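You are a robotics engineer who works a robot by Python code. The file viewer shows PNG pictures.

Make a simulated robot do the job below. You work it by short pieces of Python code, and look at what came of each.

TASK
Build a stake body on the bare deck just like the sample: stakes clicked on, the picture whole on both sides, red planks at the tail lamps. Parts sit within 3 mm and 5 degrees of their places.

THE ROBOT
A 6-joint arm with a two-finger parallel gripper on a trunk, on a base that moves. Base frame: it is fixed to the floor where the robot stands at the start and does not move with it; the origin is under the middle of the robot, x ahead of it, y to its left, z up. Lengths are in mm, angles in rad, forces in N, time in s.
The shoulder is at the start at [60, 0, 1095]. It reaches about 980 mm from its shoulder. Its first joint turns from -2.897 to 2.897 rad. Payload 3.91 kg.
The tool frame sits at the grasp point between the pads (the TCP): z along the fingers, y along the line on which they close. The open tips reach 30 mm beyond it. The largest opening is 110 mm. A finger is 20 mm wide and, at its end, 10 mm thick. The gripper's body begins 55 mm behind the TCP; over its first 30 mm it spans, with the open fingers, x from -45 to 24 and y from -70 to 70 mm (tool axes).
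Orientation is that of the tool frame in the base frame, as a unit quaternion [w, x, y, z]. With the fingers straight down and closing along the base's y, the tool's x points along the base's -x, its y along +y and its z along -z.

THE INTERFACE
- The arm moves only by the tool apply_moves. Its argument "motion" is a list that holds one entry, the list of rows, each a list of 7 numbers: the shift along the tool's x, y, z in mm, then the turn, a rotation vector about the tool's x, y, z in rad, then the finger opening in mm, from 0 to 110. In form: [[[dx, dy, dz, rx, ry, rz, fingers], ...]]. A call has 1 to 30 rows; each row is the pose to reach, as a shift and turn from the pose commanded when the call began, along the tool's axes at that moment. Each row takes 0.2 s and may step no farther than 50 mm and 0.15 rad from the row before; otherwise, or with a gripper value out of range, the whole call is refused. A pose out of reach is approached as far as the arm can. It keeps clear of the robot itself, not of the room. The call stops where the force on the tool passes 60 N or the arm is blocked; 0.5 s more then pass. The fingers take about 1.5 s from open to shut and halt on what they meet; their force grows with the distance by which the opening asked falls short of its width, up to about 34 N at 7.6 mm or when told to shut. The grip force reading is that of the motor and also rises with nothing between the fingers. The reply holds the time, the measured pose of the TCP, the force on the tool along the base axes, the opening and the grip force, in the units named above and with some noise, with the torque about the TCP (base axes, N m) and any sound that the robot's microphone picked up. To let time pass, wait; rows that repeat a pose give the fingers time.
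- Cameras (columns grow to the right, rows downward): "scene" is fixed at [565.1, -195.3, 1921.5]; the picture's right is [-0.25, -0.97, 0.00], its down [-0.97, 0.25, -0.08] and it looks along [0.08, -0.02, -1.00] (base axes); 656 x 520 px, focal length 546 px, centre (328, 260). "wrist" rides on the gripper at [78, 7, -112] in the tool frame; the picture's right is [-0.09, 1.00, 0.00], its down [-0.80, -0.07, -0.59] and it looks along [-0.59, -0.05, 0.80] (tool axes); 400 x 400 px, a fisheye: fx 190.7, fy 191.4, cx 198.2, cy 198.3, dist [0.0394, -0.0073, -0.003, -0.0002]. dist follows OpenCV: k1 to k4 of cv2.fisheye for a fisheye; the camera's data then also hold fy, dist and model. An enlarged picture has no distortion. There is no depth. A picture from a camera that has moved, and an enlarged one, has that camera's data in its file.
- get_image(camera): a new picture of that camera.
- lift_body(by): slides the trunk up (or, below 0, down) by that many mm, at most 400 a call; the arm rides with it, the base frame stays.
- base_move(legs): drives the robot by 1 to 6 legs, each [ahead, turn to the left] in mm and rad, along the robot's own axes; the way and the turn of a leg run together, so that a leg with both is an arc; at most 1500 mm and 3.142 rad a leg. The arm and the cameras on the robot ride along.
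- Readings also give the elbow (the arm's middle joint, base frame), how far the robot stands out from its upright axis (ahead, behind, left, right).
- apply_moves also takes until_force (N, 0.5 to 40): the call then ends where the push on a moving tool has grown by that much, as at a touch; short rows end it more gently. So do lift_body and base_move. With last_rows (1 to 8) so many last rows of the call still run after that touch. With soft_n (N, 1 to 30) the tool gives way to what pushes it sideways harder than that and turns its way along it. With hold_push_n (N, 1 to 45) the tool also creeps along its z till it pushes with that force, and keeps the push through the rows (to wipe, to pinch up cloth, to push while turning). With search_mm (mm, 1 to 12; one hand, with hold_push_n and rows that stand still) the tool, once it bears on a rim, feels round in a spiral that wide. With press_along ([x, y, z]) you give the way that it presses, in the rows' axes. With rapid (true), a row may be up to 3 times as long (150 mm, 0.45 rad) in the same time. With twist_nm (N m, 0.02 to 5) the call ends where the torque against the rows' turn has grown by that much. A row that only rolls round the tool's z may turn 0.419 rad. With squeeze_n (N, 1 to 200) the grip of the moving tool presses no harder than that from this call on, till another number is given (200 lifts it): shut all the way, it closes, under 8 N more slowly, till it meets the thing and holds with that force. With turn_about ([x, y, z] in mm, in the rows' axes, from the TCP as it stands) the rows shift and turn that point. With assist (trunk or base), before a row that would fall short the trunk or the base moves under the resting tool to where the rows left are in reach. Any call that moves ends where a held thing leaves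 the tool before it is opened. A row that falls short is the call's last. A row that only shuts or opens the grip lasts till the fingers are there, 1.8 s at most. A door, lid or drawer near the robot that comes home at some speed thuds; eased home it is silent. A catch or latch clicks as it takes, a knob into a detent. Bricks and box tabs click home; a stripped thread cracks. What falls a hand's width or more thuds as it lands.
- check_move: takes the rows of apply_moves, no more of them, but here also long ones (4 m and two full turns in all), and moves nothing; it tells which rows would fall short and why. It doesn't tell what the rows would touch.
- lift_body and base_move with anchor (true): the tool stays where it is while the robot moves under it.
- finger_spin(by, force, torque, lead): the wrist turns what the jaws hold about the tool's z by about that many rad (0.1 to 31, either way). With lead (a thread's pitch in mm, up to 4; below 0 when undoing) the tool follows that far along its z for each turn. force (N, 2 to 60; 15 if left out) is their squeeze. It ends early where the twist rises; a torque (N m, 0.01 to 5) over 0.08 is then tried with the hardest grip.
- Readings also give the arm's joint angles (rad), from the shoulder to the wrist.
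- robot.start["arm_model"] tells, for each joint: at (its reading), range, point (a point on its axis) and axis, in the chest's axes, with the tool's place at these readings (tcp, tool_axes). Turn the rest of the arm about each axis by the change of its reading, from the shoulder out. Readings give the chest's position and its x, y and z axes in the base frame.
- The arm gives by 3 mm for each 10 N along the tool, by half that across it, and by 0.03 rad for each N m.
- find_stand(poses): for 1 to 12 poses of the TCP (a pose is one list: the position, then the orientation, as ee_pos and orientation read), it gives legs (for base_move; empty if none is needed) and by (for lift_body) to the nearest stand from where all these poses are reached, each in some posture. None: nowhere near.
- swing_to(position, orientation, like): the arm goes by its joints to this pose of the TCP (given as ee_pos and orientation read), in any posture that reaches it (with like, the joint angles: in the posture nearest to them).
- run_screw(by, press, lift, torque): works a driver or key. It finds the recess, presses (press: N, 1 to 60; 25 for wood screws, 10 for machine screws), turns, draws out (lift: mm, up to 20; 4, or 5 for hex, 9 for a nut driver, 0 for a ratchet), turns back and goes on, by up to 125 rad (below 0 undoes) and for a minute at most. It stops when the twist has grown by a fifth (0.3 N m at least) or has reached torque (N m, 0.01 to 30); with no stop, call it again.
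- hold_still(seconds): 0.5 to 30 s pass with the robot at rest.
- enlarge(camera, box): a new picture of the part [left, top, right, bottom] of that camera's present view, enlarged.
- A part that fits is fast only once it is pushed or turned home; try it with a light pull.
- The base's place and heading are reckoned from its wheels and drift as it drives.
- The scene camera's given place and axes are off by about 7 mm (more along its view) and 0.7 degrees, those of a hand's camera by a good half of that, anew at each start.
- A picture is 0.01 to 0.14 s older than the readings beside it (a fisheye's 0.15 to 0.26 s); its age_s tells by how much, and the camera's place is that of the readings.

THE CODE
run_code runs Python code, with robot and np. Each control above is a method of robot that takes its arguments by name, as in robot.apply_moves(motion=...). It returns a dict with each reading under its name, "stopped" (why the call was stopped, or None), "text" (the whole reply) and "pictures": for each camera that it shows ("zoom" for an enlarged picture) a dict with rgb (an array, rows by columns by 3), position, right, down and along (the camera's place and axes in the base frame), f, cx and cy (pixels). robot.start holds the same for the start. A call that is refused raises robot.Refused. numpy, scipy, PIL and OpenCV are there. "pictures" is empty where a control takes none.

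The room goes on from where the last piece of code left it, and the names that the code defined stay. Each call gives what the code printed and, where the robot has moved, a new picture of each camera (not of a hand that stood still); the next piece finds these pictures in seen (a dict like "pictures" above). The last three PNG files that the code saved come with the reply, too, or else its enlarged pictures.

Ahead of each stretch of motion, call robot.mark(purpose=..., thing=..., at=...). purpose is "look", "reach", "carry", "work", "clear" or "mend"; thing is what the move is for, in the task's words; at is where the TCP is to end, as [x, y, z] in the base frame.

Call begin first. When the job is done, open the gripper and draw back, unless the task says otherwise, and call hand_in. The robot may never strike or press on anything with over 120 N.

Request:
begin()

```text
The code runs in /workdir/runs/start0.
time_s: 0.0
ee_pos: [313.4, -358.2, 1174.6]
orientation: [0.0, 0.0, 1.0, -0.001]
force: [0.1, -0.3, 0.7]
moment: [-0.02, 0.02, -0.01]
grip_width: 110.2
grasp_force: 0.1
joint angles: [0.955, 0.115, 0.0, 1.854, 0.0, 1.175, -0.955]
elbow: [105.7, -67.3, 1486.5]
trunk travel left (down, up): [-520.0, 90.0]
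robot x, y, heading: [-0.9, 0.7, 0.001]
stands out: [368.0, 260.0, 263.0, 428.0]
chest position: [-1.1, -0.3, 1094.4]
chest axes: [[1.0, 0.0, 0.0], [0.0, 1.0, 0.0], [0.0, 0.0, 1.0]]
at 0 s; pictures: scene, wrist
```

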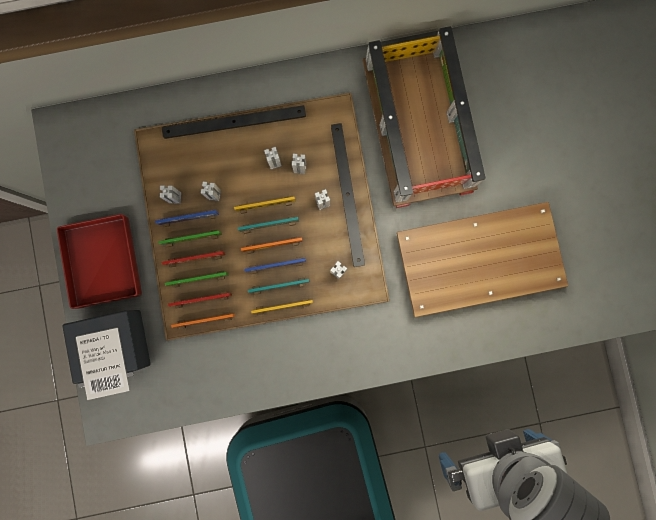

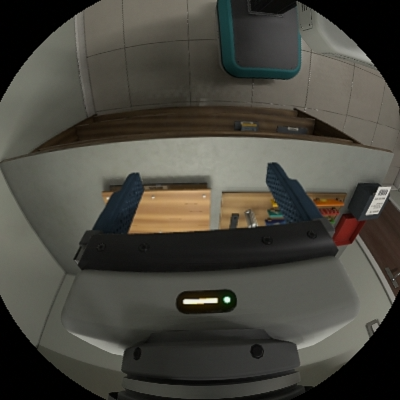

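```python
import pprint
s=robot.start
for k,v in s.items():
    if k!='pictures': print(k, v)
for k,v in s['pictures'].items():
    print(k,{a:b for a,b in v.items() if a!='rgb'})
from PIL import Image
def save(p,name):
    Image.fromarray(p['rgb']).save(name)
r=robot.enlarge(camera='scene',box=[350,15,510,215]); print(r['text']); save(r['pictures']['zoom'],'a.png')
print({a:b for a,b in r['pictures']['zoom'].items() if a!='rgb'},r['pictures']['zoom']['rgb'].shape)
r=robot.enlarge(camera='scene',box=[130,85,400,345]); save(r['pictures']['zoom'],'b.png')
r=robot.enlarge(camera='scene',box=[385,185,585,335]); save(r['pictures']['zoom'],'c.png')
```

```text
stopped None
text time_s: 0.0
ee_pos: [313.4, -358.2, 1174.6]
orientation: [0.0, 0.0, 1.0, -0.001]
force: [0.1, -0.3, 0.7]
moment: [-0.02, 0.02, -0.01]
grip_width: 110.2
grasp_force: 0.1
joint angles: [0.955, 0.115, 0.0, 1.854, 0.0, 1.175, -0.955]
elbow: [105.7, -67.3, 1486.5]
trunk travel left (down, up): [-520.0, 90.0]
robot x, y, heading: [-0.9, 0.7, 0.001]
stands out: [368.0, 260.0, 263.0, 428.0]
chest position: [-1.1, -0.3, 1094.4]
chest axes: [[1.0, 0.0, 0.0], [0.0, 1.0, 0.0], [0.0, 0.0, 1.0]]
time_s 0.0
ee_pos [313.4, -358.2, 1174.6]
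orientation [0.0, 0.0, 1.0, -0.001]
force [0.1, -0.3, 0.7]
moment [-0.02, 0.02, -0.01]
grip_width 110.2
grasp_force 0.1
joint angles [0.955, 0.115, 0.0, 1.854, 0.0, 1.175, -0.955]
elbow [105.7, -67.3, 1486.5]
trunk travel left (down, up) [-520.0, 90.0]
robot x, y, heading [-0.9, 0.7, 0.001]
stands out [368.0, 260.0, 263.0, 428.0]
chest position [-1.1, -0.3, 1094.4]
chest axes [[1.0, 0.0, 0.0], [0.0, 1.0, 0.0], [0.0, 0.0, 1.0]]
arm_model {'at': [0.9547, 0.11449, 0.0, 1.85302, -0.00017, 1.17426, -0.9547], 'range': [[-2.86234, 2.86234], [-1.46608, 2.05949], [0.0, 0.0], [0.03491, 2.56563], [-2.86234, 2.86234], [-2.00713, 2.00713], [-3.00197, 3.00197]], 'point': [[60.0, 0.0, -159.8], [60.0, 0.0, 0.2], [67.9, -11.2, 119.4], [108.1, -67.9, 393.2], [179.6, -168.9, 382.4], [313.7, -358.3, 285.2], [313.7, -358.3, 215.2]], 'axis': [[0.0, 0.0, -1.0], [0.8161, 0.5779, 0.0], [0.0, 0.0, 0.0], [0.8161, 0.5779, 0.0], [0.5331, -0.7527, -0.3863], [0.8161, 0.5779, -0.0001], [-0.0001, 0.0, -1.0]], 'slides': [False, False, False, False, False, False, False], 'tcp': [313.7, -358.3, 80.2], 'tool_axes': [[-1.0, 0.0, 0.0001], [0.0, 1.0, 0.0], [-0.0001, 0.0, -1.0]]}
scene {'position': array([ 565.1, -195.3, 1921.5]), 'right': array([-0.2493, -0.9684,  0.    ]), 'down': array([-0.9653,  0.2485, -0.0803]), 'along': array([ 0.0778, -0.02  , -0.9968]), 'f': 546.0, 'cx': 328.0, 'cy': 260.0, 'age_s': 0.082}
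wrist {'position': array([ 234.7, -350.7, 1286.9]), 'right': array([ 8.790e-02,  9.961e-01, -8.000e-04]), 'down': array([ 0.8017, -0.0703,  0.5936]), 'along': array([ 0.5912, -0.0529, -0.8048]), 'f': 190.7, 'cx': 198.2, 'cy': 198.3, 'fy': 191.4, 'dist': array([ 0.0394, -0.0073, -0.003 , -0.0002]), 'model': 'fisheye', 'age_s': 0.233}
2.60 times; it has an f, cx and cy of its own
{'position': array([ 565.1, -195.3, 1921.5]), 'right': array([-0.2493, -0.9684,  0.    ]), 'down': array([-0.9653,  0.2485, -0.0803]), 'along': array([ 0.0778, -0.02  , -0.9968]), 'f': 1419.6, 'cx': 62.8, 'cy': 637.0, 'age_s': 0.082} (520, 656, 3)
at 0 s; pictures: a.png, b.png, c.png
```

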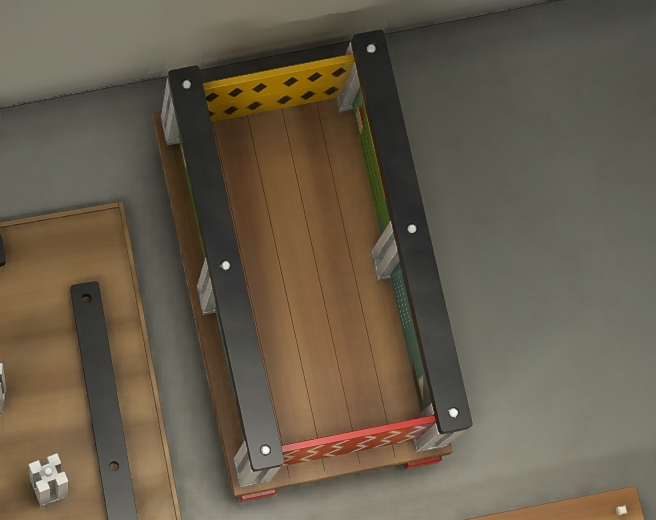

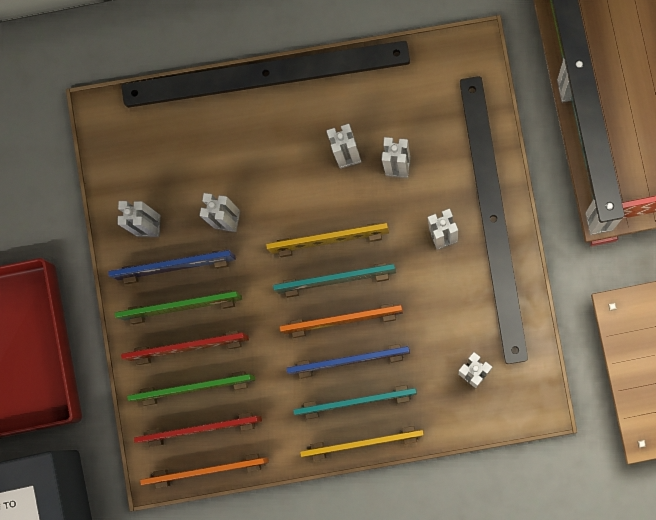

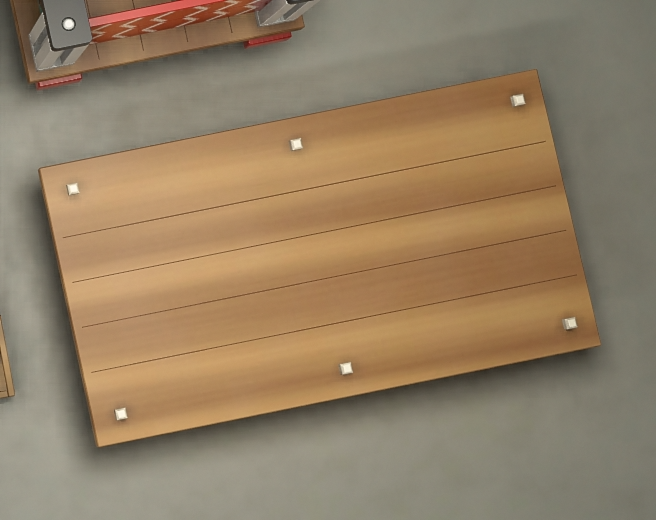

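```python
def zoom(cam,box,name,scale=1):
    r=robot.enlarge(camera=cam,box=box); p=r['pictures']['zoom']
    im=Image.fromarray(p['rgb'])
    if scale!=1: im=im.resize((int(im.width*scale),int(im.height*scale)),Image.LANCZOS)
    im.save(name); return p
Z={}
Z['s1']=zoom('scene',[358,18,467,105],'a.png',1.6)
Z['s2']=zoom('scene',[372,75,481,162],'b.png',1.6)
Z['s3']=zoom('scene',[382,135,491,222],'c.png',1.6)
```

```text
at 0 s; pictures: a.png, b.png, c.png
```

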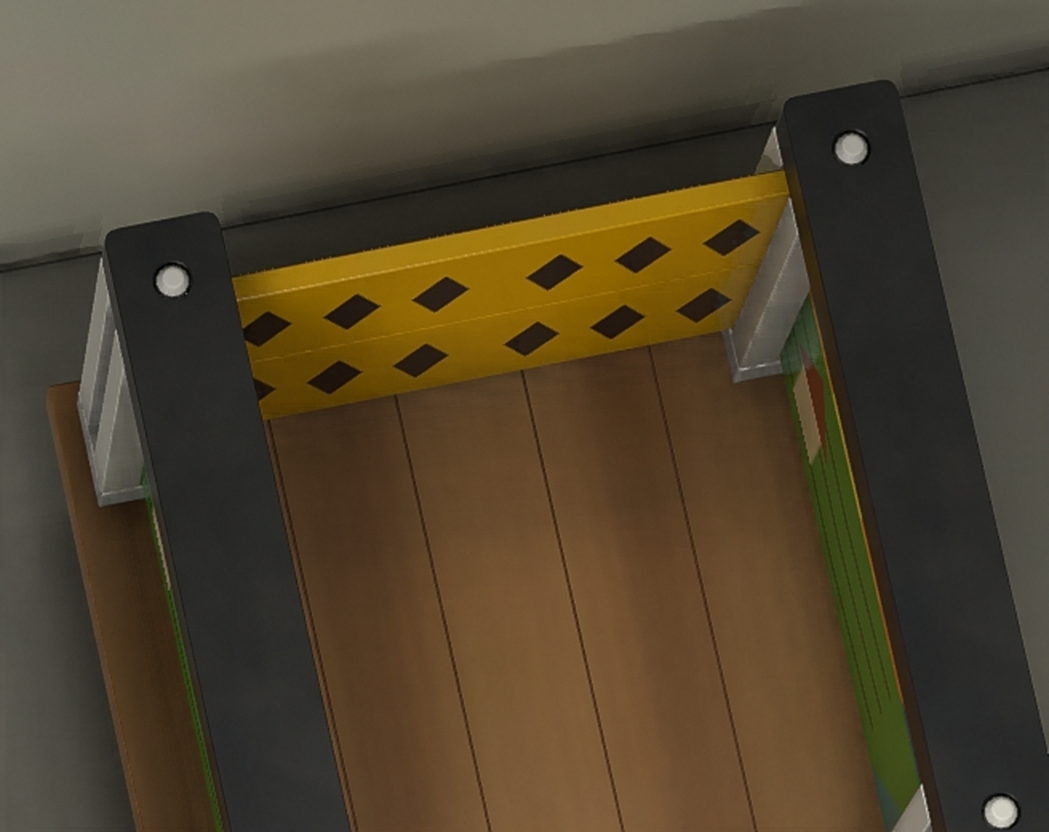

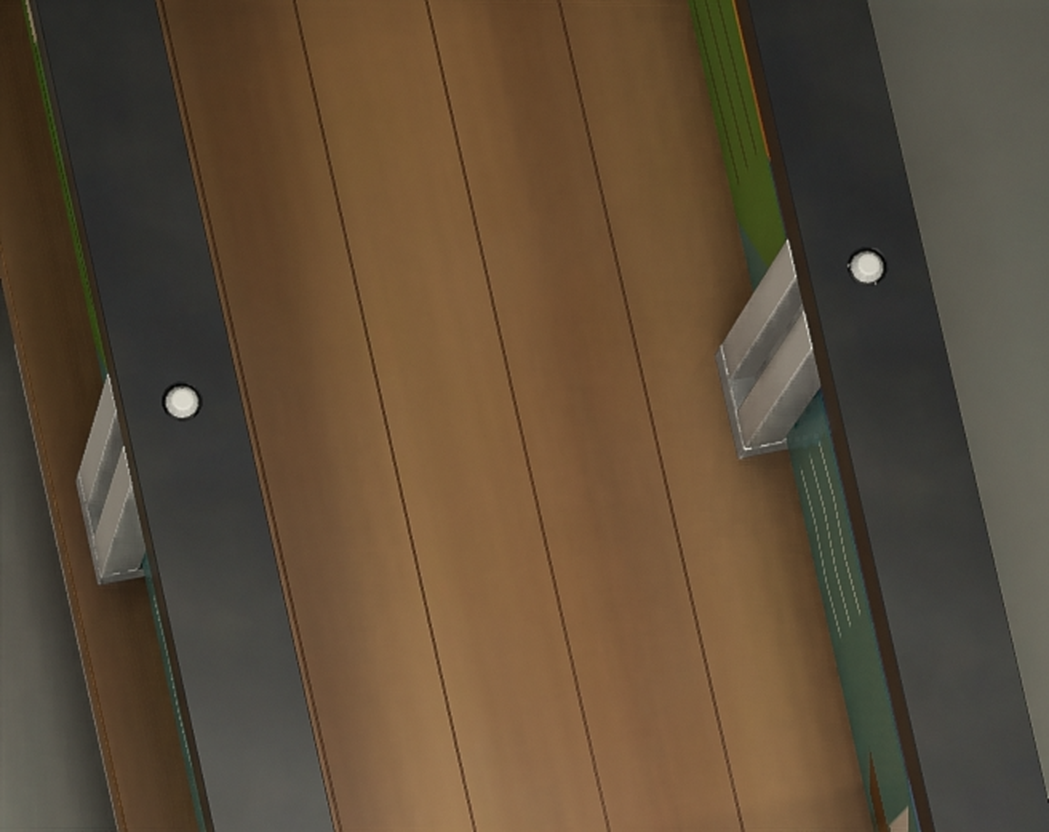

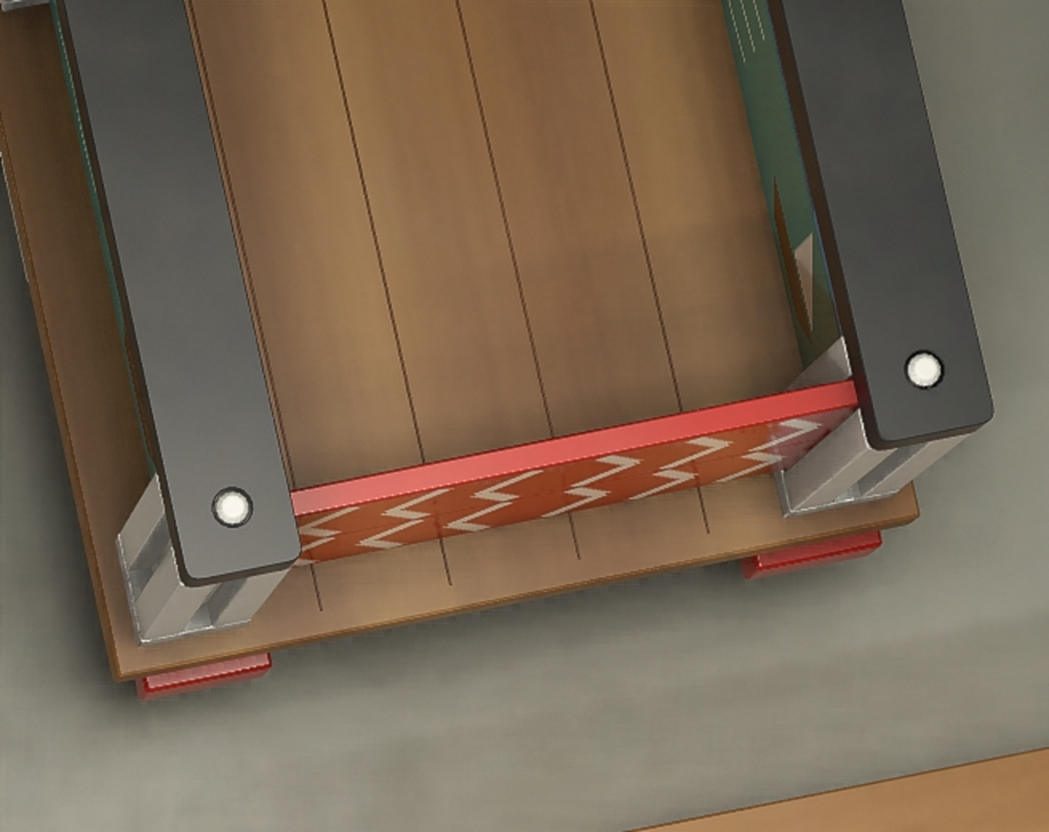

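```python
Z['t1']=zoom('scene',[145,170,254,257],'a.png',1.6)
Z['t2']=zoom('scene',[245,135,354,222],'b.png',1.6)
Z['t3']=zoom('scene',[270,215,379,302],'c.png',1.6)
```

```text
at 0 s; pictures: a.png, b.png, c.png
```

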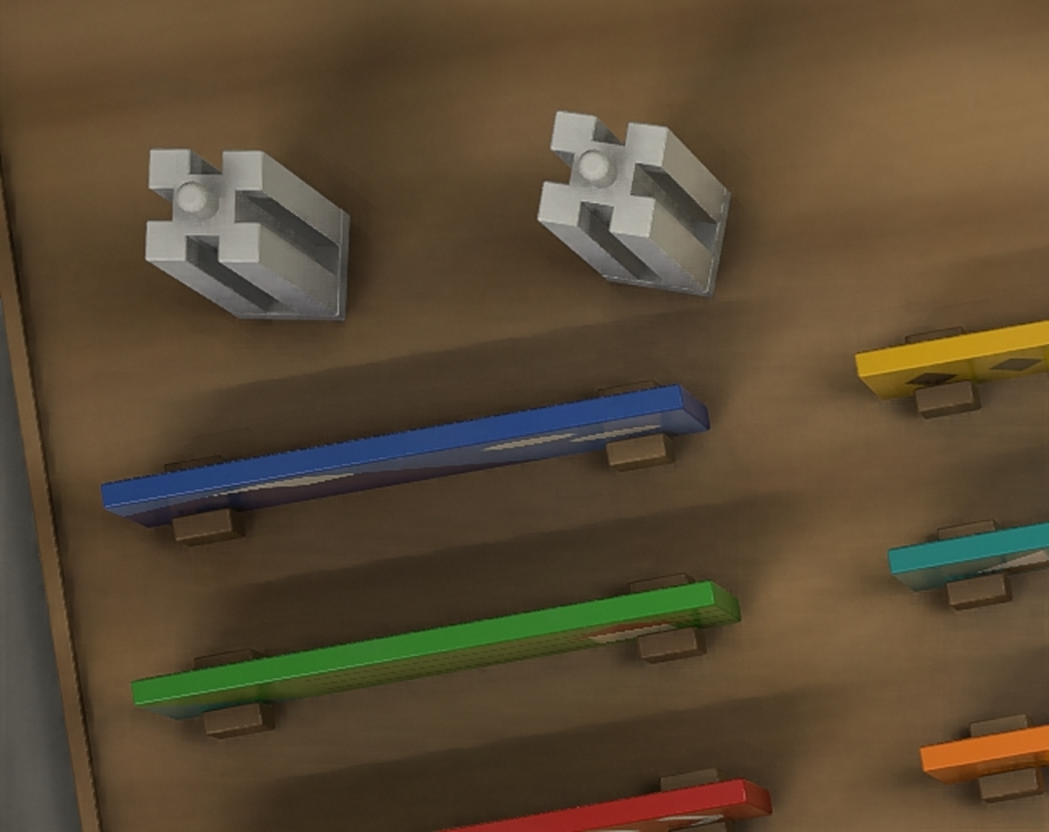

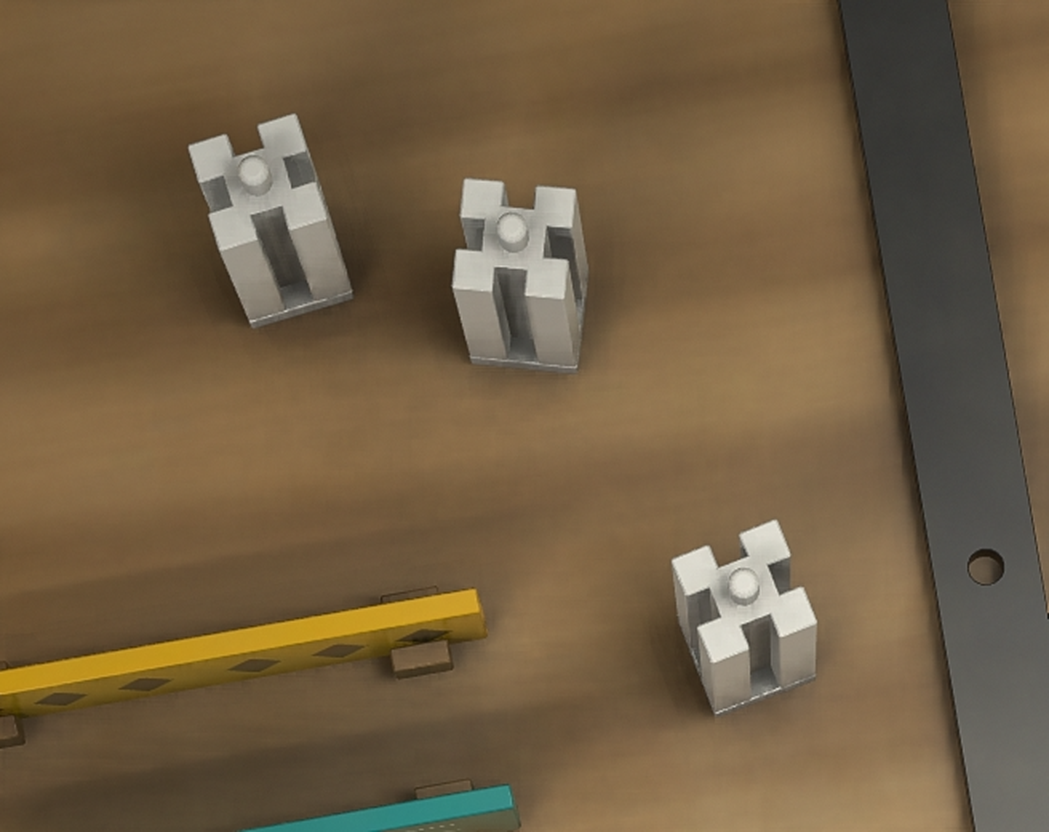

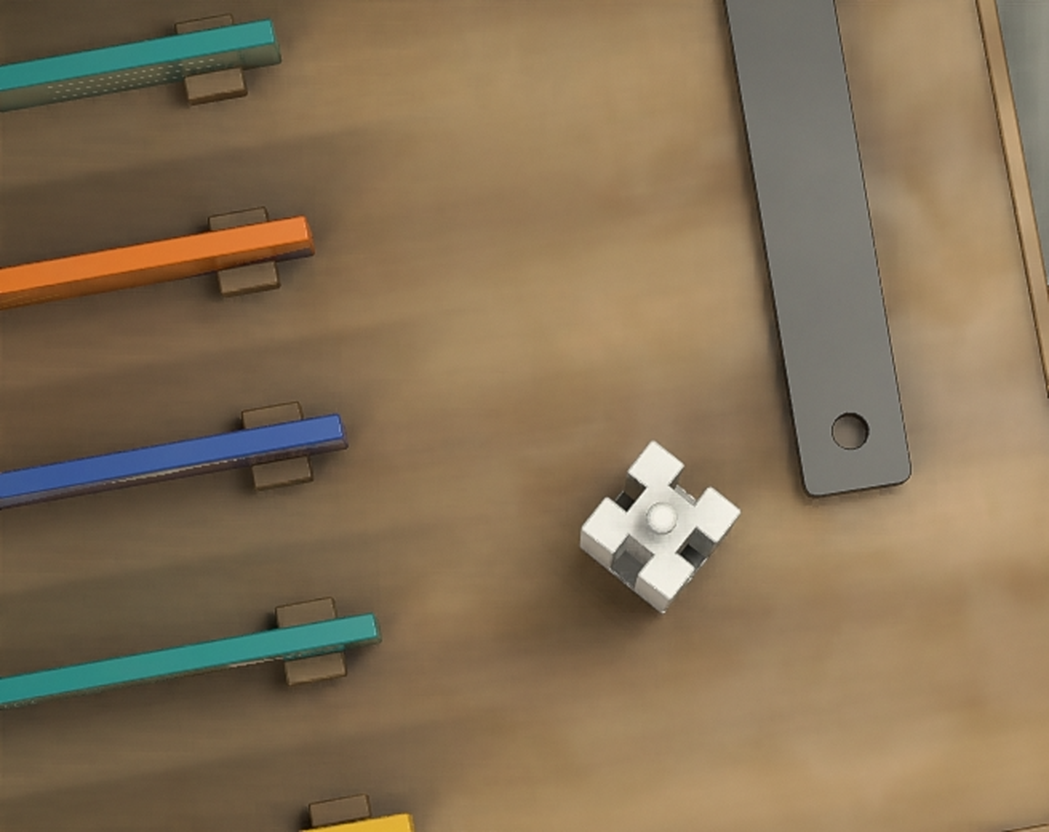

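```python
Z['w1']=zoom('wrist',[95,150,225,260],'a.png',2.2)
Z['w2']=zoom('wrist',[200,160,320,260],'b.png',2.2)
Z['w3']=zoom('wrist',[100,170,170,240],'c.png',2.2)
for k in ['w1','w2','w3']: print({a:b for a,b in Z[k].items() if a!='rgb'},Z[k]['rgb'].shape)
```

```text
{'position': array([ 234.7, -350.7, 1286.9]), 'right': array([ 8.790e-02,  9.961e-01, -8.000e-04]), 'down': array([ 0.8017, -0.0703,  0.5936]), 'along': array([ 0.5912, -0.0529, -0.8048]), 'f': 526.0, 'cx': 323.2, 'cy': 177.9, 'age_s': 0.233} (400, 400, 3)
{'position': array([ 234.7, -350.7, 1286.9]), 'right': array([ 8.790e-02,  9.961e-01, -8.000e-04]), 'down': array([ 0.8017, -0.0703,  0.5936]), 'along': array([ 0.5912, -0.0529, -0.8048]), 'f': 534.8, 'cx': -5.1, 'cy': 159.6, 'age_s': 0.233} (400, 400, 3)
{'position': array([ 234.7, -350.7, 1286.9]), 'right': array([ 8.790e-02,  9.961e-01, -8.000e-04]), 'down': array([ 0.8017, -0.0703,  0.5936]), 'along': array([ 0.5912, -0.0529, -0.8048]), 'f': 953.2, 'cx': 541.8, 'cy': 162.3, 'age_s': 0.233} (400, 400, 3)
at 0 s; pictures: a.png, b.png, c.png
```

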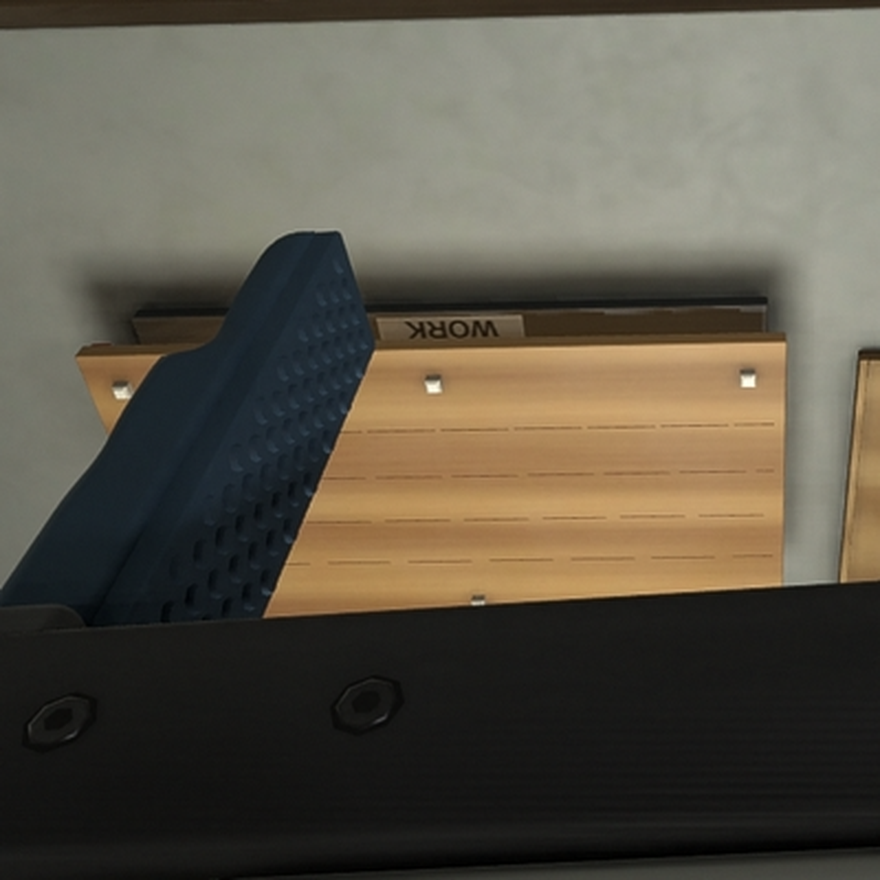

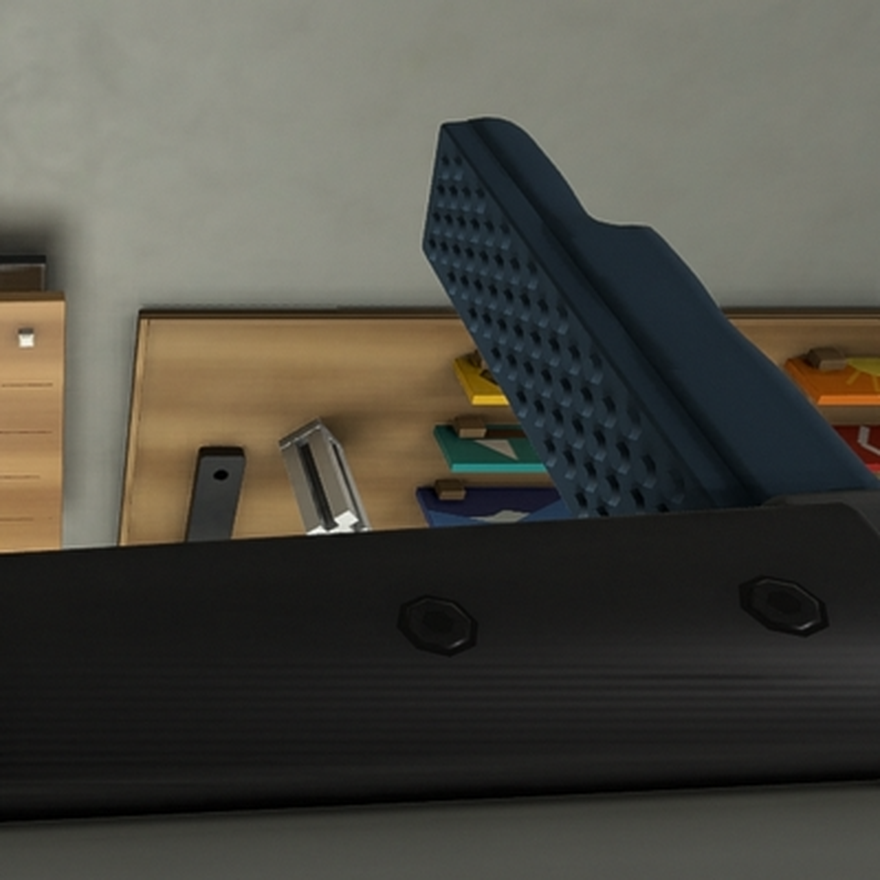

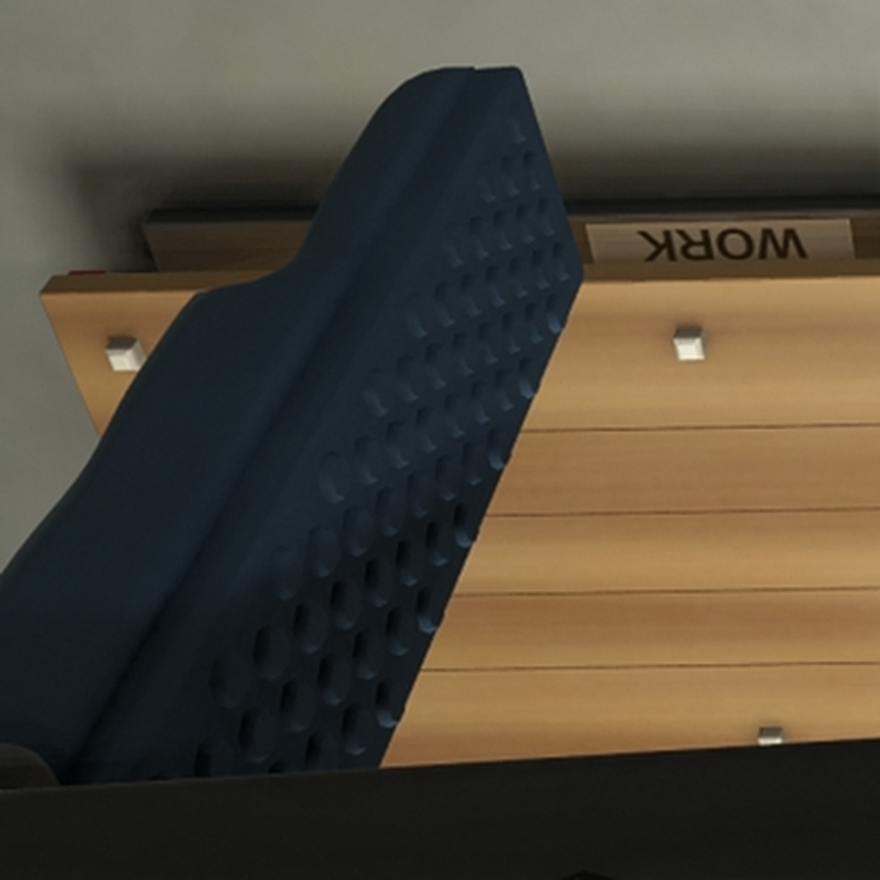

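```python
import cv2
from scipy.spatial.transform import Rotation as Rot
def ray(p,u,v):
    if p.get('model')=='fisheye':
        K=np.array([[p['f'],0,p['cx']],[0,p['fy'],p['cy']],[0,0,1.]])
        xy=cv2.fisheye.undistortPoints(np.array([[[u,v]]],float),K,np.array(p['dist'],float))[0,0]
    else: xy=np.array([(u-p['cx'])/p['f'],(v-p['cy'])/p['f']])
    d=xy[0]*np.array(p['right'])+xy[1]*np.array(p['down'])+np.array(p['along'])
    return np.array(p['position'],float),d/np.linalg.norm(d)
def onz(p,u,v,z):
    o,d=ray(p,u,v); return o+d*(z-o[2])/d[2]
def tri(rays):
    A=np.zeros((3,3));b=np.zeros(3)
    for o,d in rays:
        M=np.eye(3)-np.outer(d,d);A+=M;b+=M@o
    X=np.linalg.solve(A,b)
    return X,[round(float(np.linalg.norm(np.cross(X-o,d))),1) for o,d in rays]
def proj(p,X):
    X=np.atleast_2d(X)-np.array(p['position'])
    c=np.c_[X@np.array(p['right']),X@np.array(p['down']),X@np.array(p['along'])]
    if p.get('model')=='fisheye':
        r=np.hypot(c[:,0],c[:,1]);th=np.arctan2(r,c[:,2]);k=p['dist']
        td=th*(1+k[0]*th**2+k[1]*th**4+k[2]*th**6+k[3]*th**8)
        return np.c_[p['cx']+p['f']*td*c[:,0]/r,p['cy']+p['fy']*td*c[:,1]/r]
    return np.c_[p['cx']+p['f']*c[:,0]/c[:,2],p['cy']+p['f']*c[:,1]/c[:,2]]
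np.set_printoptions(precision=2,suppress=True,linewidth=160)
pc=robot.enlarge(camera='scene',box=[385,185,585,335])['pictures']['zoom']
st_px=[(73,189),(296,144.5),(518,100),(121,414),(346.5,368.5),(570.5,323.5)]
for a,b in [((121,414),(748/2.2,380/2.2)),((346.5,368.5),(433/2.2,385/2.2)),((570.5,323.5),(122/2.2,391/2.2))]:
    print(tri([ray(pc,*a),ray(Z['w1'],*b)]))
# deck corner
print('corner',tri([ray(pc,97,446),ray(Z['w1'],786/2.2,343/2.2)]),tri([ray(pc,599,345),ray(Z['w1'],76/2.2,357/2.2)]))
print('rail hole',tri([ray(Z['t3'],850/1.6,431/1.6),ray(Z['w2'],221/2.2,475/2.2)]))
pb=robot.enlarge(camera='scene',box=[130,85,400,345])['pictures']['zoom']
print('tray corner',tri([ray(pb,576,433),ray(Z['w2'],139/2.2,316/2.2)]))
```

```text
(array([ 515.83, -362.03,  898.7 ]), [1.6, 1.6])
(array([ 509.  , -494.01,  895.44]), [1.8, 1.8])
(array([ 501.99, -626.6 ,  893.02]), [1.6, 1.6])
corner (array([ 501.51, -345.03,  894.54]), [1.3, 1.3]) (array([ 485.68, -641.  ,  889.32]), [1.2, 1.2])
rail hole (array([ 632.69, -273.29,  860.82]), [0.9, 0.9])
tray corner (array([ 539.97, -311.08,  853.13]), [0.7, 0.7])
at 0 s; pictures: 014_zoom.png, 015_zoom.png
```

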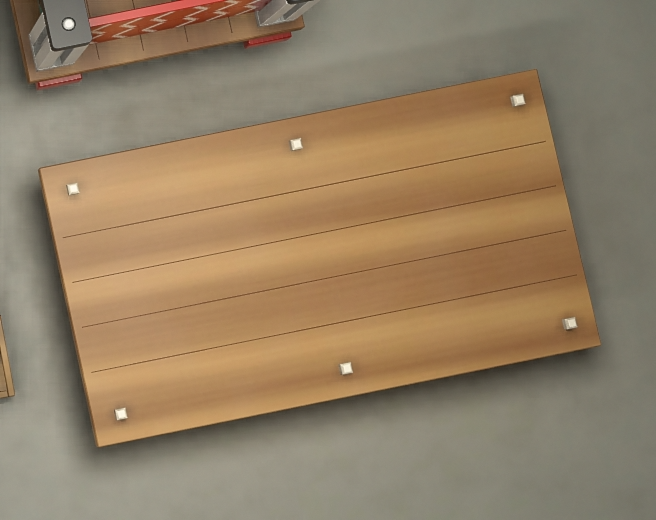

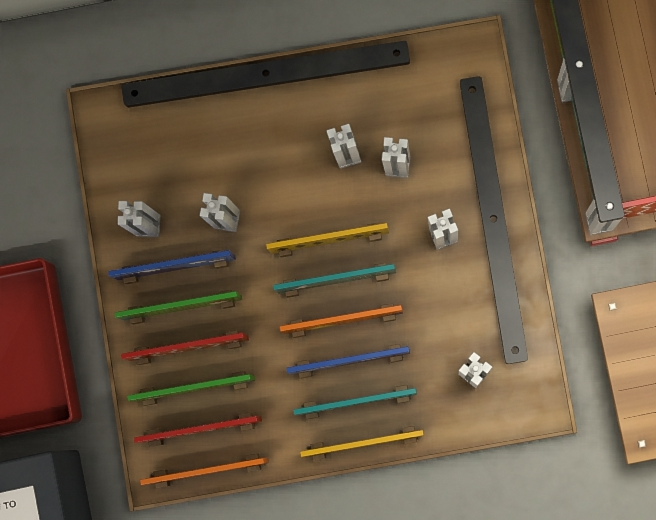

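```python
S0=robot.start['pictures']['scene']
print('table edge',onz(S0,87,445,845),onz(S0,656,330,845),'back',onz(S0,33,108,845),onz(S0,600,0,845))
print('studs');print(np.array([onz(pc,*q,897) for q in st_px]))
# stakes: pins on top and base corners
def zz(k,u,v,z,s=1.6): return onz(Z[k],u/s,v/s,z)
for h in [930,940,950]:
    a=zz('t1',150,150,h);b=zz('t1',262,152,h);c=zz('t1',259,262,h)
    print(h,np.linalg.norm(a-b),np.linalg.norm(b-c),c,zz('t1',344,320,850), np.linalg.norm(zz('t1',344,320,850)-zz('t1',349,213,850)))
print('stake pins')
for k,u,v in [('t1',192,198),('t1',594,165),('t2',254,172),('t2',512,229),('t2',743,583),('t3',661,517)]: print(zz(k,u,v,935))
print('rails')
for q in [(134.5,93),(265.5,73),(396.5,52.5),(472,89),(493.5,218.5),(515.5,350)]: print(onz(pb,*q,858))
print('planks')
for q in [((108,273),(232,254)),((115,315),(238,295)),((121,356),(245,336)),((128,398),(251,377)),((134,440),(258,419)),((140,482),(264,461)),((266,246),(386,226)),((273,288),(394,267)),((280,329),(401,309)),((287,370),(408,350)),((293,412),(415,391)),((300,454),(422,433))]:
    a=onz(pb,*q[0],888);b=onz(pb,*q[1],888);print((a+b)/2,np.linalg.norm(a-b),np.degrees(np.arctan2(*(a-b)[[1,0]])))
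print('sample pins')
for k,u,v in [('s1',172,279),('s1',851,147),('s2',182,401),('s2',867,266),('s3',232,507),('s3',924,369)]: print(zz(k,u,v,975))
print('base front',onz(S0,290,410,300),onz(S0,228,470,300),onz(S0,385,470,300))
```

```text
table edge [418.73 321.54 845.  ] [ 355.89 -804.47  845.  ] back [1096.72  284.2   845.  ] [1029.22 -892.44  845.  ]
studs
[[ 647.46 -371.04  897.  ]
 [ 640.33 -502.35  897.  ]
 [ 633.32 -633.64  897.  ]
 [ 516.02 -363.9   897.  ]
 [ 508.9  -495.42  897.  ]
 [ 501.69 -626.56  897.  ]]
930 21.583773988348863 21.45297929284655 [825.95  34.3  930.  ] [830.73  38.51 850.  ] 22.51645827828943
940 21.366085899711916 21.236610364023015 [823.32  31.99 940.  ] [830.73  38.51 850.  ] 22.51645827828943
950 21.14839781107505 21.020241435199708 [820.69  29.67 950.  ] [830.73  38.51 850.  ] 22.51645827828943
stake pins
[839.93  42.75 935.  ]
[826.97 -33.28 935.  ]
[ 859.65 -163.07  935.  ]
[ 836.42 -208.44  935.  ]
[ 758.52 -234.34  935.  ]
[ 621.32 -229.83  935.  ]
rails
[976.1   27.48 858.  ]
[ 963.4  -103.67  858.  ]
[ 951.16 -235.34  858.  ]
[ 896.25 -299.03  858.  ]
[ 764.44 -286.83  858.  ]
[ 633.13 -274.83  858.  ]
planks
[793.72  26.05 888.  ] 119.51835939826861 84.38632862666603
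[753.31  29.2  888.  ] 118.34336607304898 84.88969542798127
[713.62  32.22 888.  ] 118.9234588267579 84.78723964748227
[673.7   35.33 888.  ] 117.7647491155636 85.28878953734997
[633.56  38.53 888.  ] 118.33271207817295 85.18156202677494
[593.8   42.16 888.  ] 117.96891214419992 85.151781435023
[ 782.37 -124.69  888.  ] 116.34176895236894 85.15019551982138
[ 741.68 -122.    888.  ] 117.08023621645071 85.50809513335597
[ 701.35 -118.86  888.  ] 116.56797583248172 85.01326063859554
[ 661.73 -115.86  888.  ] 116.21634326340165 84.98438376508538
[ 622.01 -112.3   888.  ] 116.94498428012072 85.33728990950686
[ 581.96 -109.11  888.  ] 116.58525404790923 85.30691003012986
sample pins
[ 988.9  -392.65  975.  ]
[ 981.92 -522.94  975.  ]
[ 858.16 -385.64  975.  ]
[ 851.25 -515.78  975.  ]
[ 727.77 -378.5   975.  ]
[ 720.88 -508.65  975.  ]
base front [294.48 -11.22 300.  ] [174.1  203.79 300.  ] [  60.99 -235.57  300.  ]
at 0 s; pictures: none, as the robot has not moved
```

```python
def Rdown(psi):
    return Rot.from_euler('z',psi)*Rot.from_quat([0,1,0,0])
def q_of(R):
    q=R.as_quat(); return [float(q[3]),float(q[0]),float(q[1]),float(q[2])]
def R_of(q): return Rot.from_quat([q[1],q[2],q[3],q[0]])
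def pose(p,psi): return [float(x) for x in p]+q_of(Rdown(psi))
d=np.radians
P=[pose([963,-104,880],d(85)),pose([840,43,940],0),pose([633,-634,1080],0),pose([502,-364,940],0),pose([594,42,900],d(85)),pose([794,26,1000],d(-95))]
print(robot.find_stand(poses=P)['text'])
print(robot.find_stand(poses=P[1:])['text'])
Z['w4']=zoom('wrist',[170,20,330,180],'a.png',2.2)
Z['s4']=zoom('scene',[200,330,440,520],'b.png',1.3)
```

```text
legs: None
by: None
legs: [[0.0, -0.464], [167.7, 0.0], [0.0, 0.464]]
by: 0.0
at 0 s; pictures: scene, wrist, a.png, b.png
```

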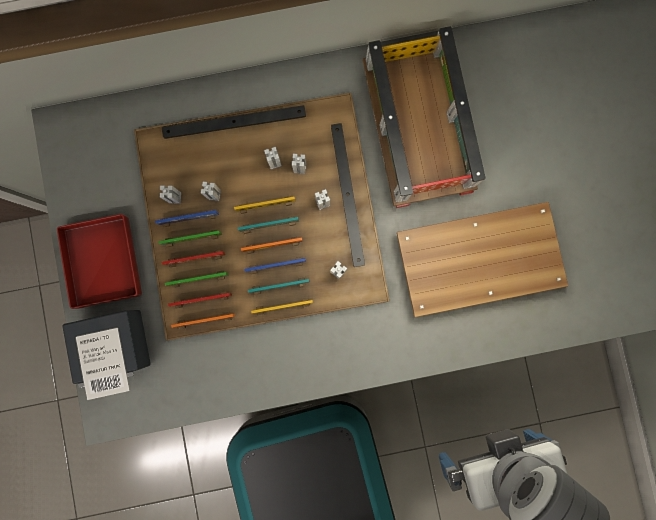

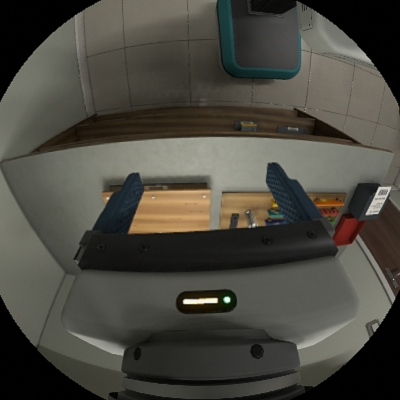

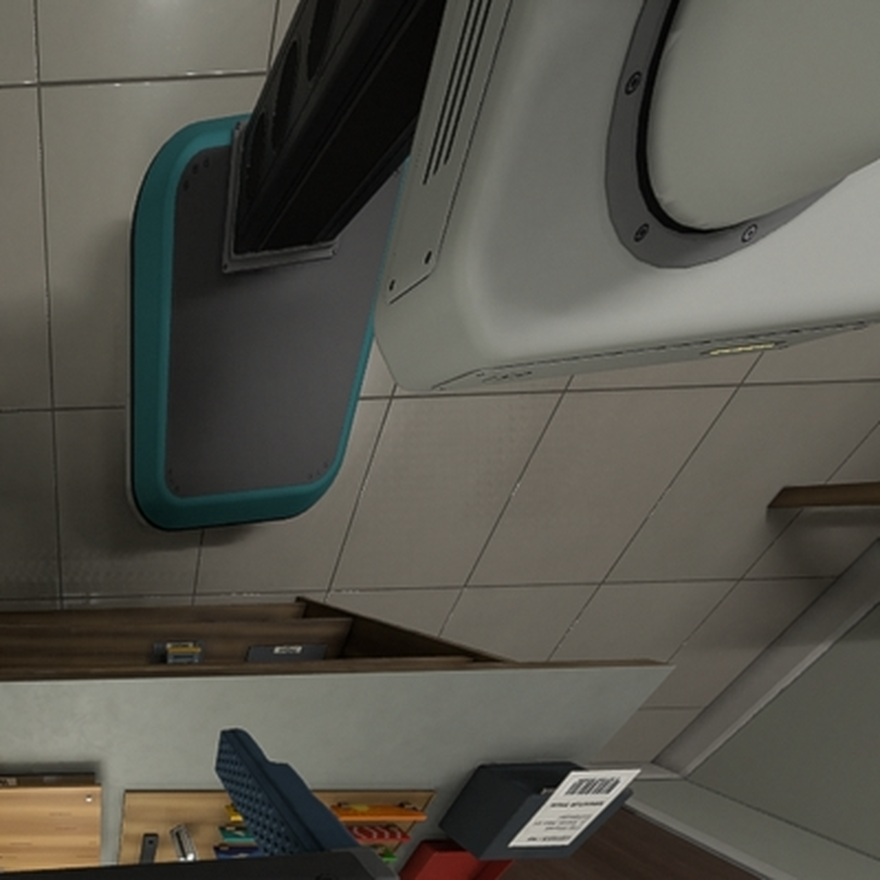

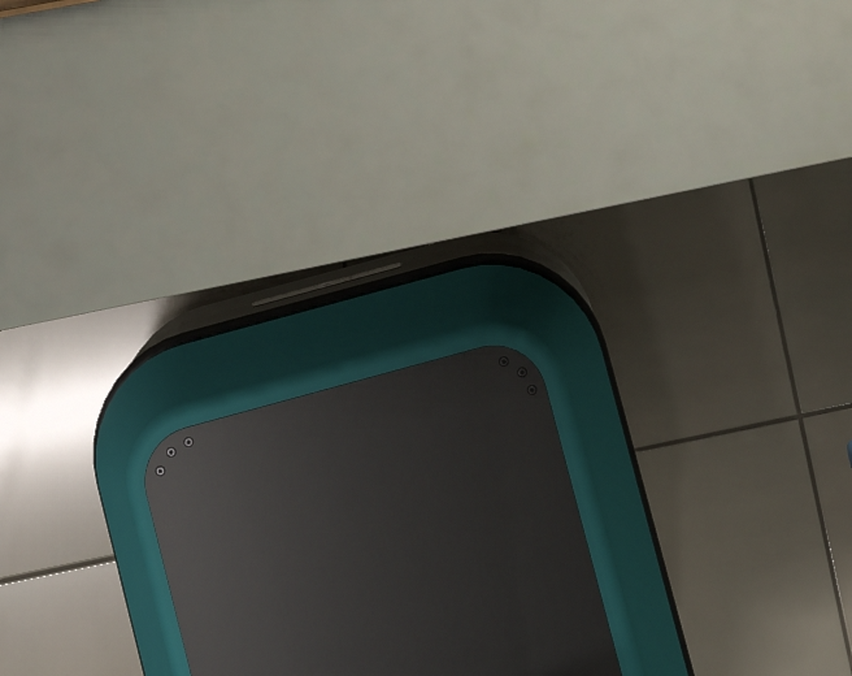

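```python
w4=Z['w4'];s4=Z['s4']
print('screw R',tri([ray(s4,522/1.3,372/1.3),ray(w4,171/2.2,481/2.2)]))
print('screw L',tri([ray(s4,171/1.3,452/1.3),ray(w4,317/2.2,472/2.2)]))
for z in (250,280,300): print('base front',z,onz(w4,220/2.2,528/2.2,z))
print('cabinet foot',onz(w4,299/2.2,597/2.2,0),onz(w4,5/2.2,606/2.2,0))
W0=robot.start['pictures']['wrist']
print(onz(W0,97,112,0),onz(W0,200,106,0))
print('table corner',tri([ray(S0,87,445),ray(w4,675/2.2,666/2.2)]))
print('column foot',onz(w4,224/2.2,272/2.2,290),onz(w4,333/2.2,258/2.2,290))
for z in (700,750,800,850,900): print('chest low corner',z,onz(w4,400/2.2,388/2.2,z))
Z['w5']=zoom('wrist',[240,0,400,160],'a.png',2.2)
Z['w6']=zoom('wrist',[40,50,200,210],'b.png',2.2)
```

```text
screw R (array([ 178.03, -152.49,  271.89]), [1.5, 1.5])
screw L (array([188.97, 144.5 , 271.77]), [0.2, 0.2])
base front 250 [266.01 -33.27 250.  ]
base front 280 [265.1  -42.46 280.  ]
base front 300 [264.5  -48.58 300.  ]
cabinet foot [466.54 305.74   0.  ] [ 412.27 -589.41    0.  ]
[  364.02 -1082.45     0.  ] [ 439.01 -358.06    0.  ]
table corner (array([421.01, 317.59, 851.16]), [1.6, 1.6])
column foot [-74.04 -85.22 290.  ] [-72.52  86.06 290.  ]
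chest low corner 700 [146.38   4.38 700.  ]
chest low corner 750 [153.91 -25.87 750.  ]
chest low corner 800 [161.43 -56.12 800.  ]
chest low corner 850 [168.96 -86.37 850.  ]
chest low corner 900 [ 176.48 -116.62  900.  ]
at 0 s; pictures: a.png, b.png
```

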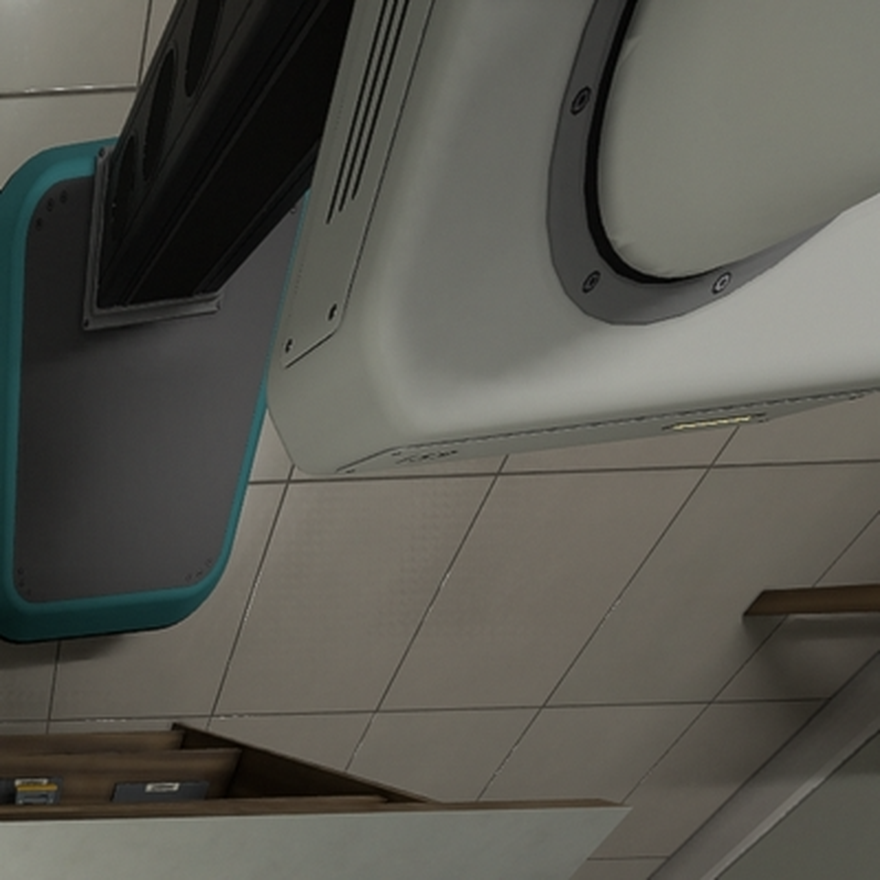

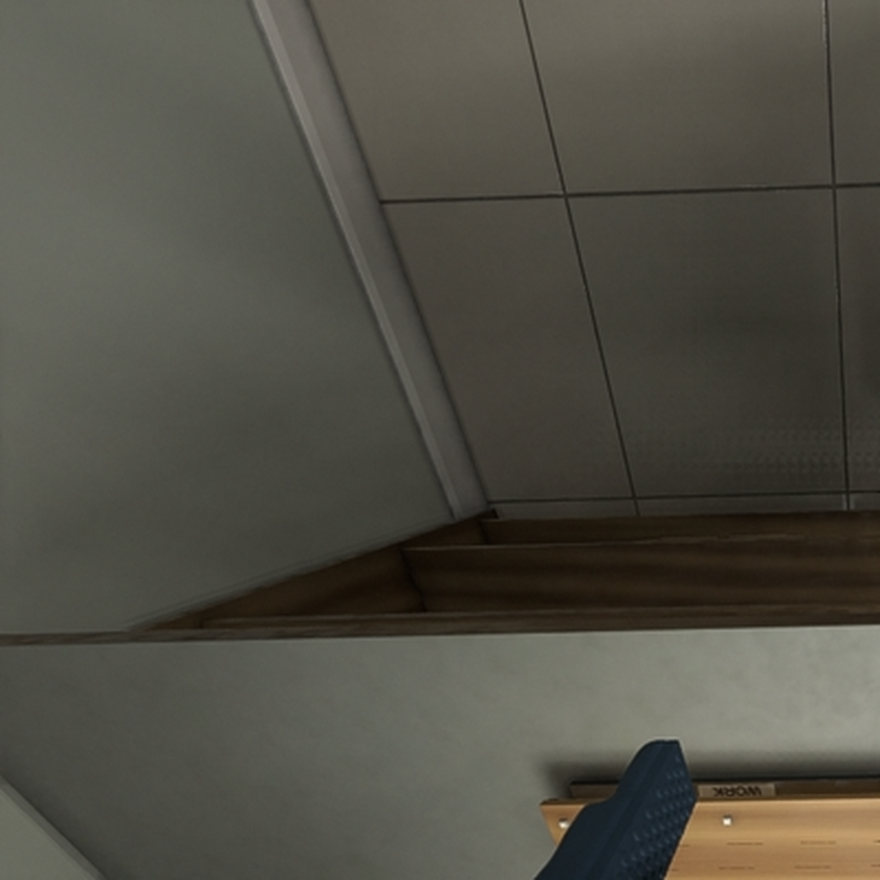

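```python
print('cab foot R',onz(Z['w6'],494/2.2,511/2.2,0),'L',onz(Z['w5'],176/2.2,723/2.2,0))
def mosaic(cam,box,k=6):
    # stitch enlarged views into one pinhole picture (scene camera)
    base=robot.get_image(camera=cam)['pictures'][cam]
    F=base['f']*k; l,t,r,b=box
    W=int((r-l)*k);H=int((b-t)*k);cx=(base['cx']-l)*k;cy=(base['cy']-t)*k
    acc=np.zeros((H,W,3),np.float32);wt=np.zeros((H,W),np.float32)
    for y in np.arange(t,b,76):
        for x in np.arange(l,r,98):
            x0=int(min(x-4,656-109));y0=int(min(y-4,520-86))
            p=robot.enlarge(camera=cam,box=[x0,y0,x0+109,y0+86])['pictures']['zoom']
            s=F/p['f'];M=np.array([[s,0,cx-s*p['cx']],[0,s,cy-s*p['cy']]])
            h,w=p['rgb'].shape[:2]
            m=np.minimum.outer(np.minimum(np.arange(h),np.arange(h)[::-1]),np.minimum(np.arange(w),np.arange(w)[::-1])).astype(np.float32).clip(0,30)
            mm=cv2.warpAffine(m,M,(W,H));acc+=cv2.warpAffine(p['rgb'].astype(np.float32),M,(W,H),flags=cv2.INTER_CUBIC)*mm[...,None];wt+=mm
    out=dict(base);out.update(rgb=(acc/np.maximum(wt,1e-6)[...,None]).clip(0,255).astype(np.uint8),f=F,cx=cx,cy=cy)
    return out
M0=mosaic('scene',[125,15,590,345])
Image.fromarray(M0['rgb']).save('M0_full.png')
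Image.fromarray(M0['rgb'][1080:1950,150:1250]).save('a.png')
print(M0['rgb'].shape,M0['cx'],M0['cy'])
```

```text
cab foot R [  377.87 -1090.93     0.  ] L [464.17 305.8   -0.  ]
(1980, 2790, 3) 1218.0 1470.0
at 0 s; pictures: a.png
```

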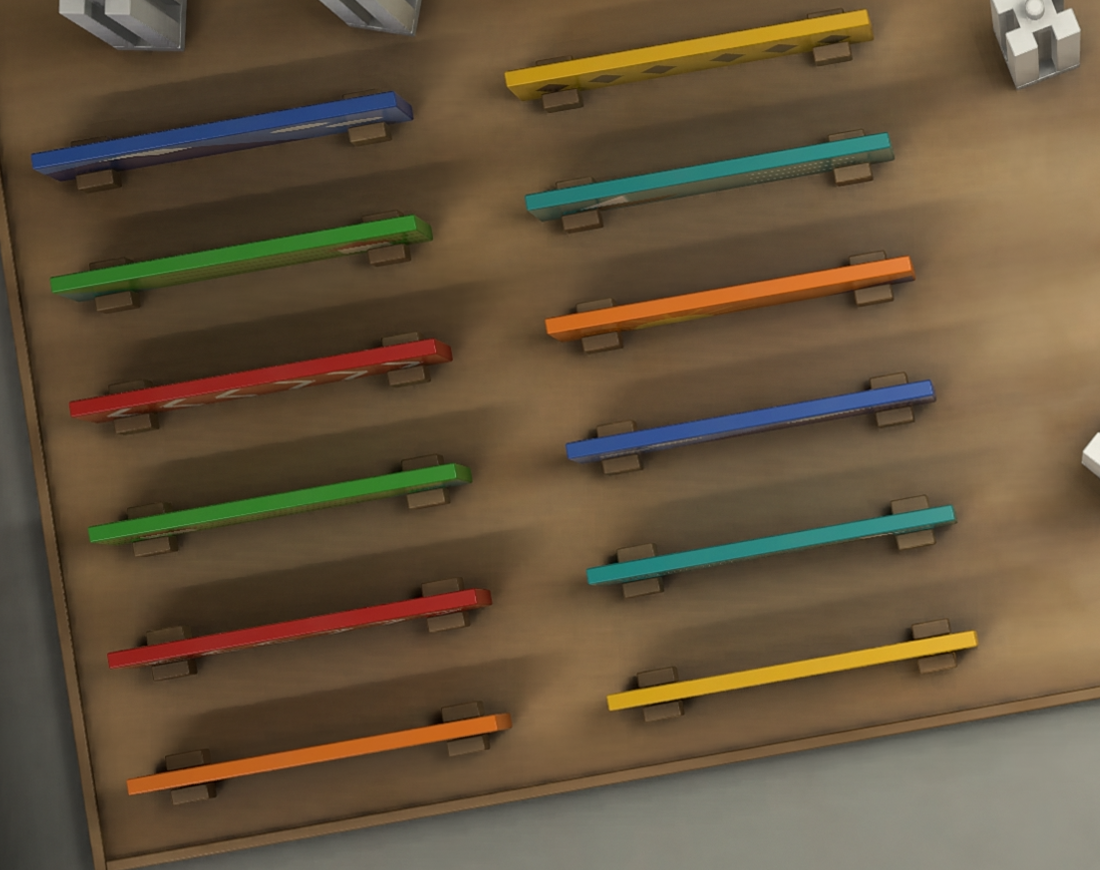

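```python
VIEWS=[]
def grab(tag,boxes,cam='wrist'):
    out=[]
    for b in boxes:
        p=robot.enlarge(camera=cam,box=b)['pictures']['zoom'];out.append(p)
    return out
start_zooms=grab('start',[[100,165,167,232],[150,165,217,232],[205,175,272,242],[250,150,317,217]])
robot.mark(purpose='reach',thing='stakes',at=[435,-500,1175])
r=robot.base_move(legs=[[40,-1.0],[97,0],[50,0.943],[15,0]])
print(r['text'])
```

```text
time_s: 7.7
ee_pos: [49.2, -582.5, 1175.2]
orientation: [0.001, 0.394, 0.919, 0.0]
force: [-0.2, 2.1, -0.2]
moment: [-0.05, -0.01, 0.02]
grip_width: 110.2
grasp_force: 0.0
joint angles: [0.955, 0.113, 0.0, 1.854, 0.002, 1.175, -0.956]
elbow: [115.9, -235.0, 1485.5]
trunk travel left (down, up): [-520.0, 90.0]
robot x, y, heading: [93.5, -110.4, -0.808]
stands out: [368.0, 260.0, 263.0, 428.0]
chest position: [91.5, -108.4, 1096.2]
chest axes: [[0.6902, -0.7236, 0.0], [0.7236, 0.6902, 0.0], [0.0, 0.0, 1.0]]
stops so far: 1
stopped in leg 3: the robot was blocked (the scanner: something stands in the base's way); the commanded pose is now the measured one
at 8 s; pictures: scene, wrist, 050_zoom.png, 051_zoom.png, 052_zoom.png
```

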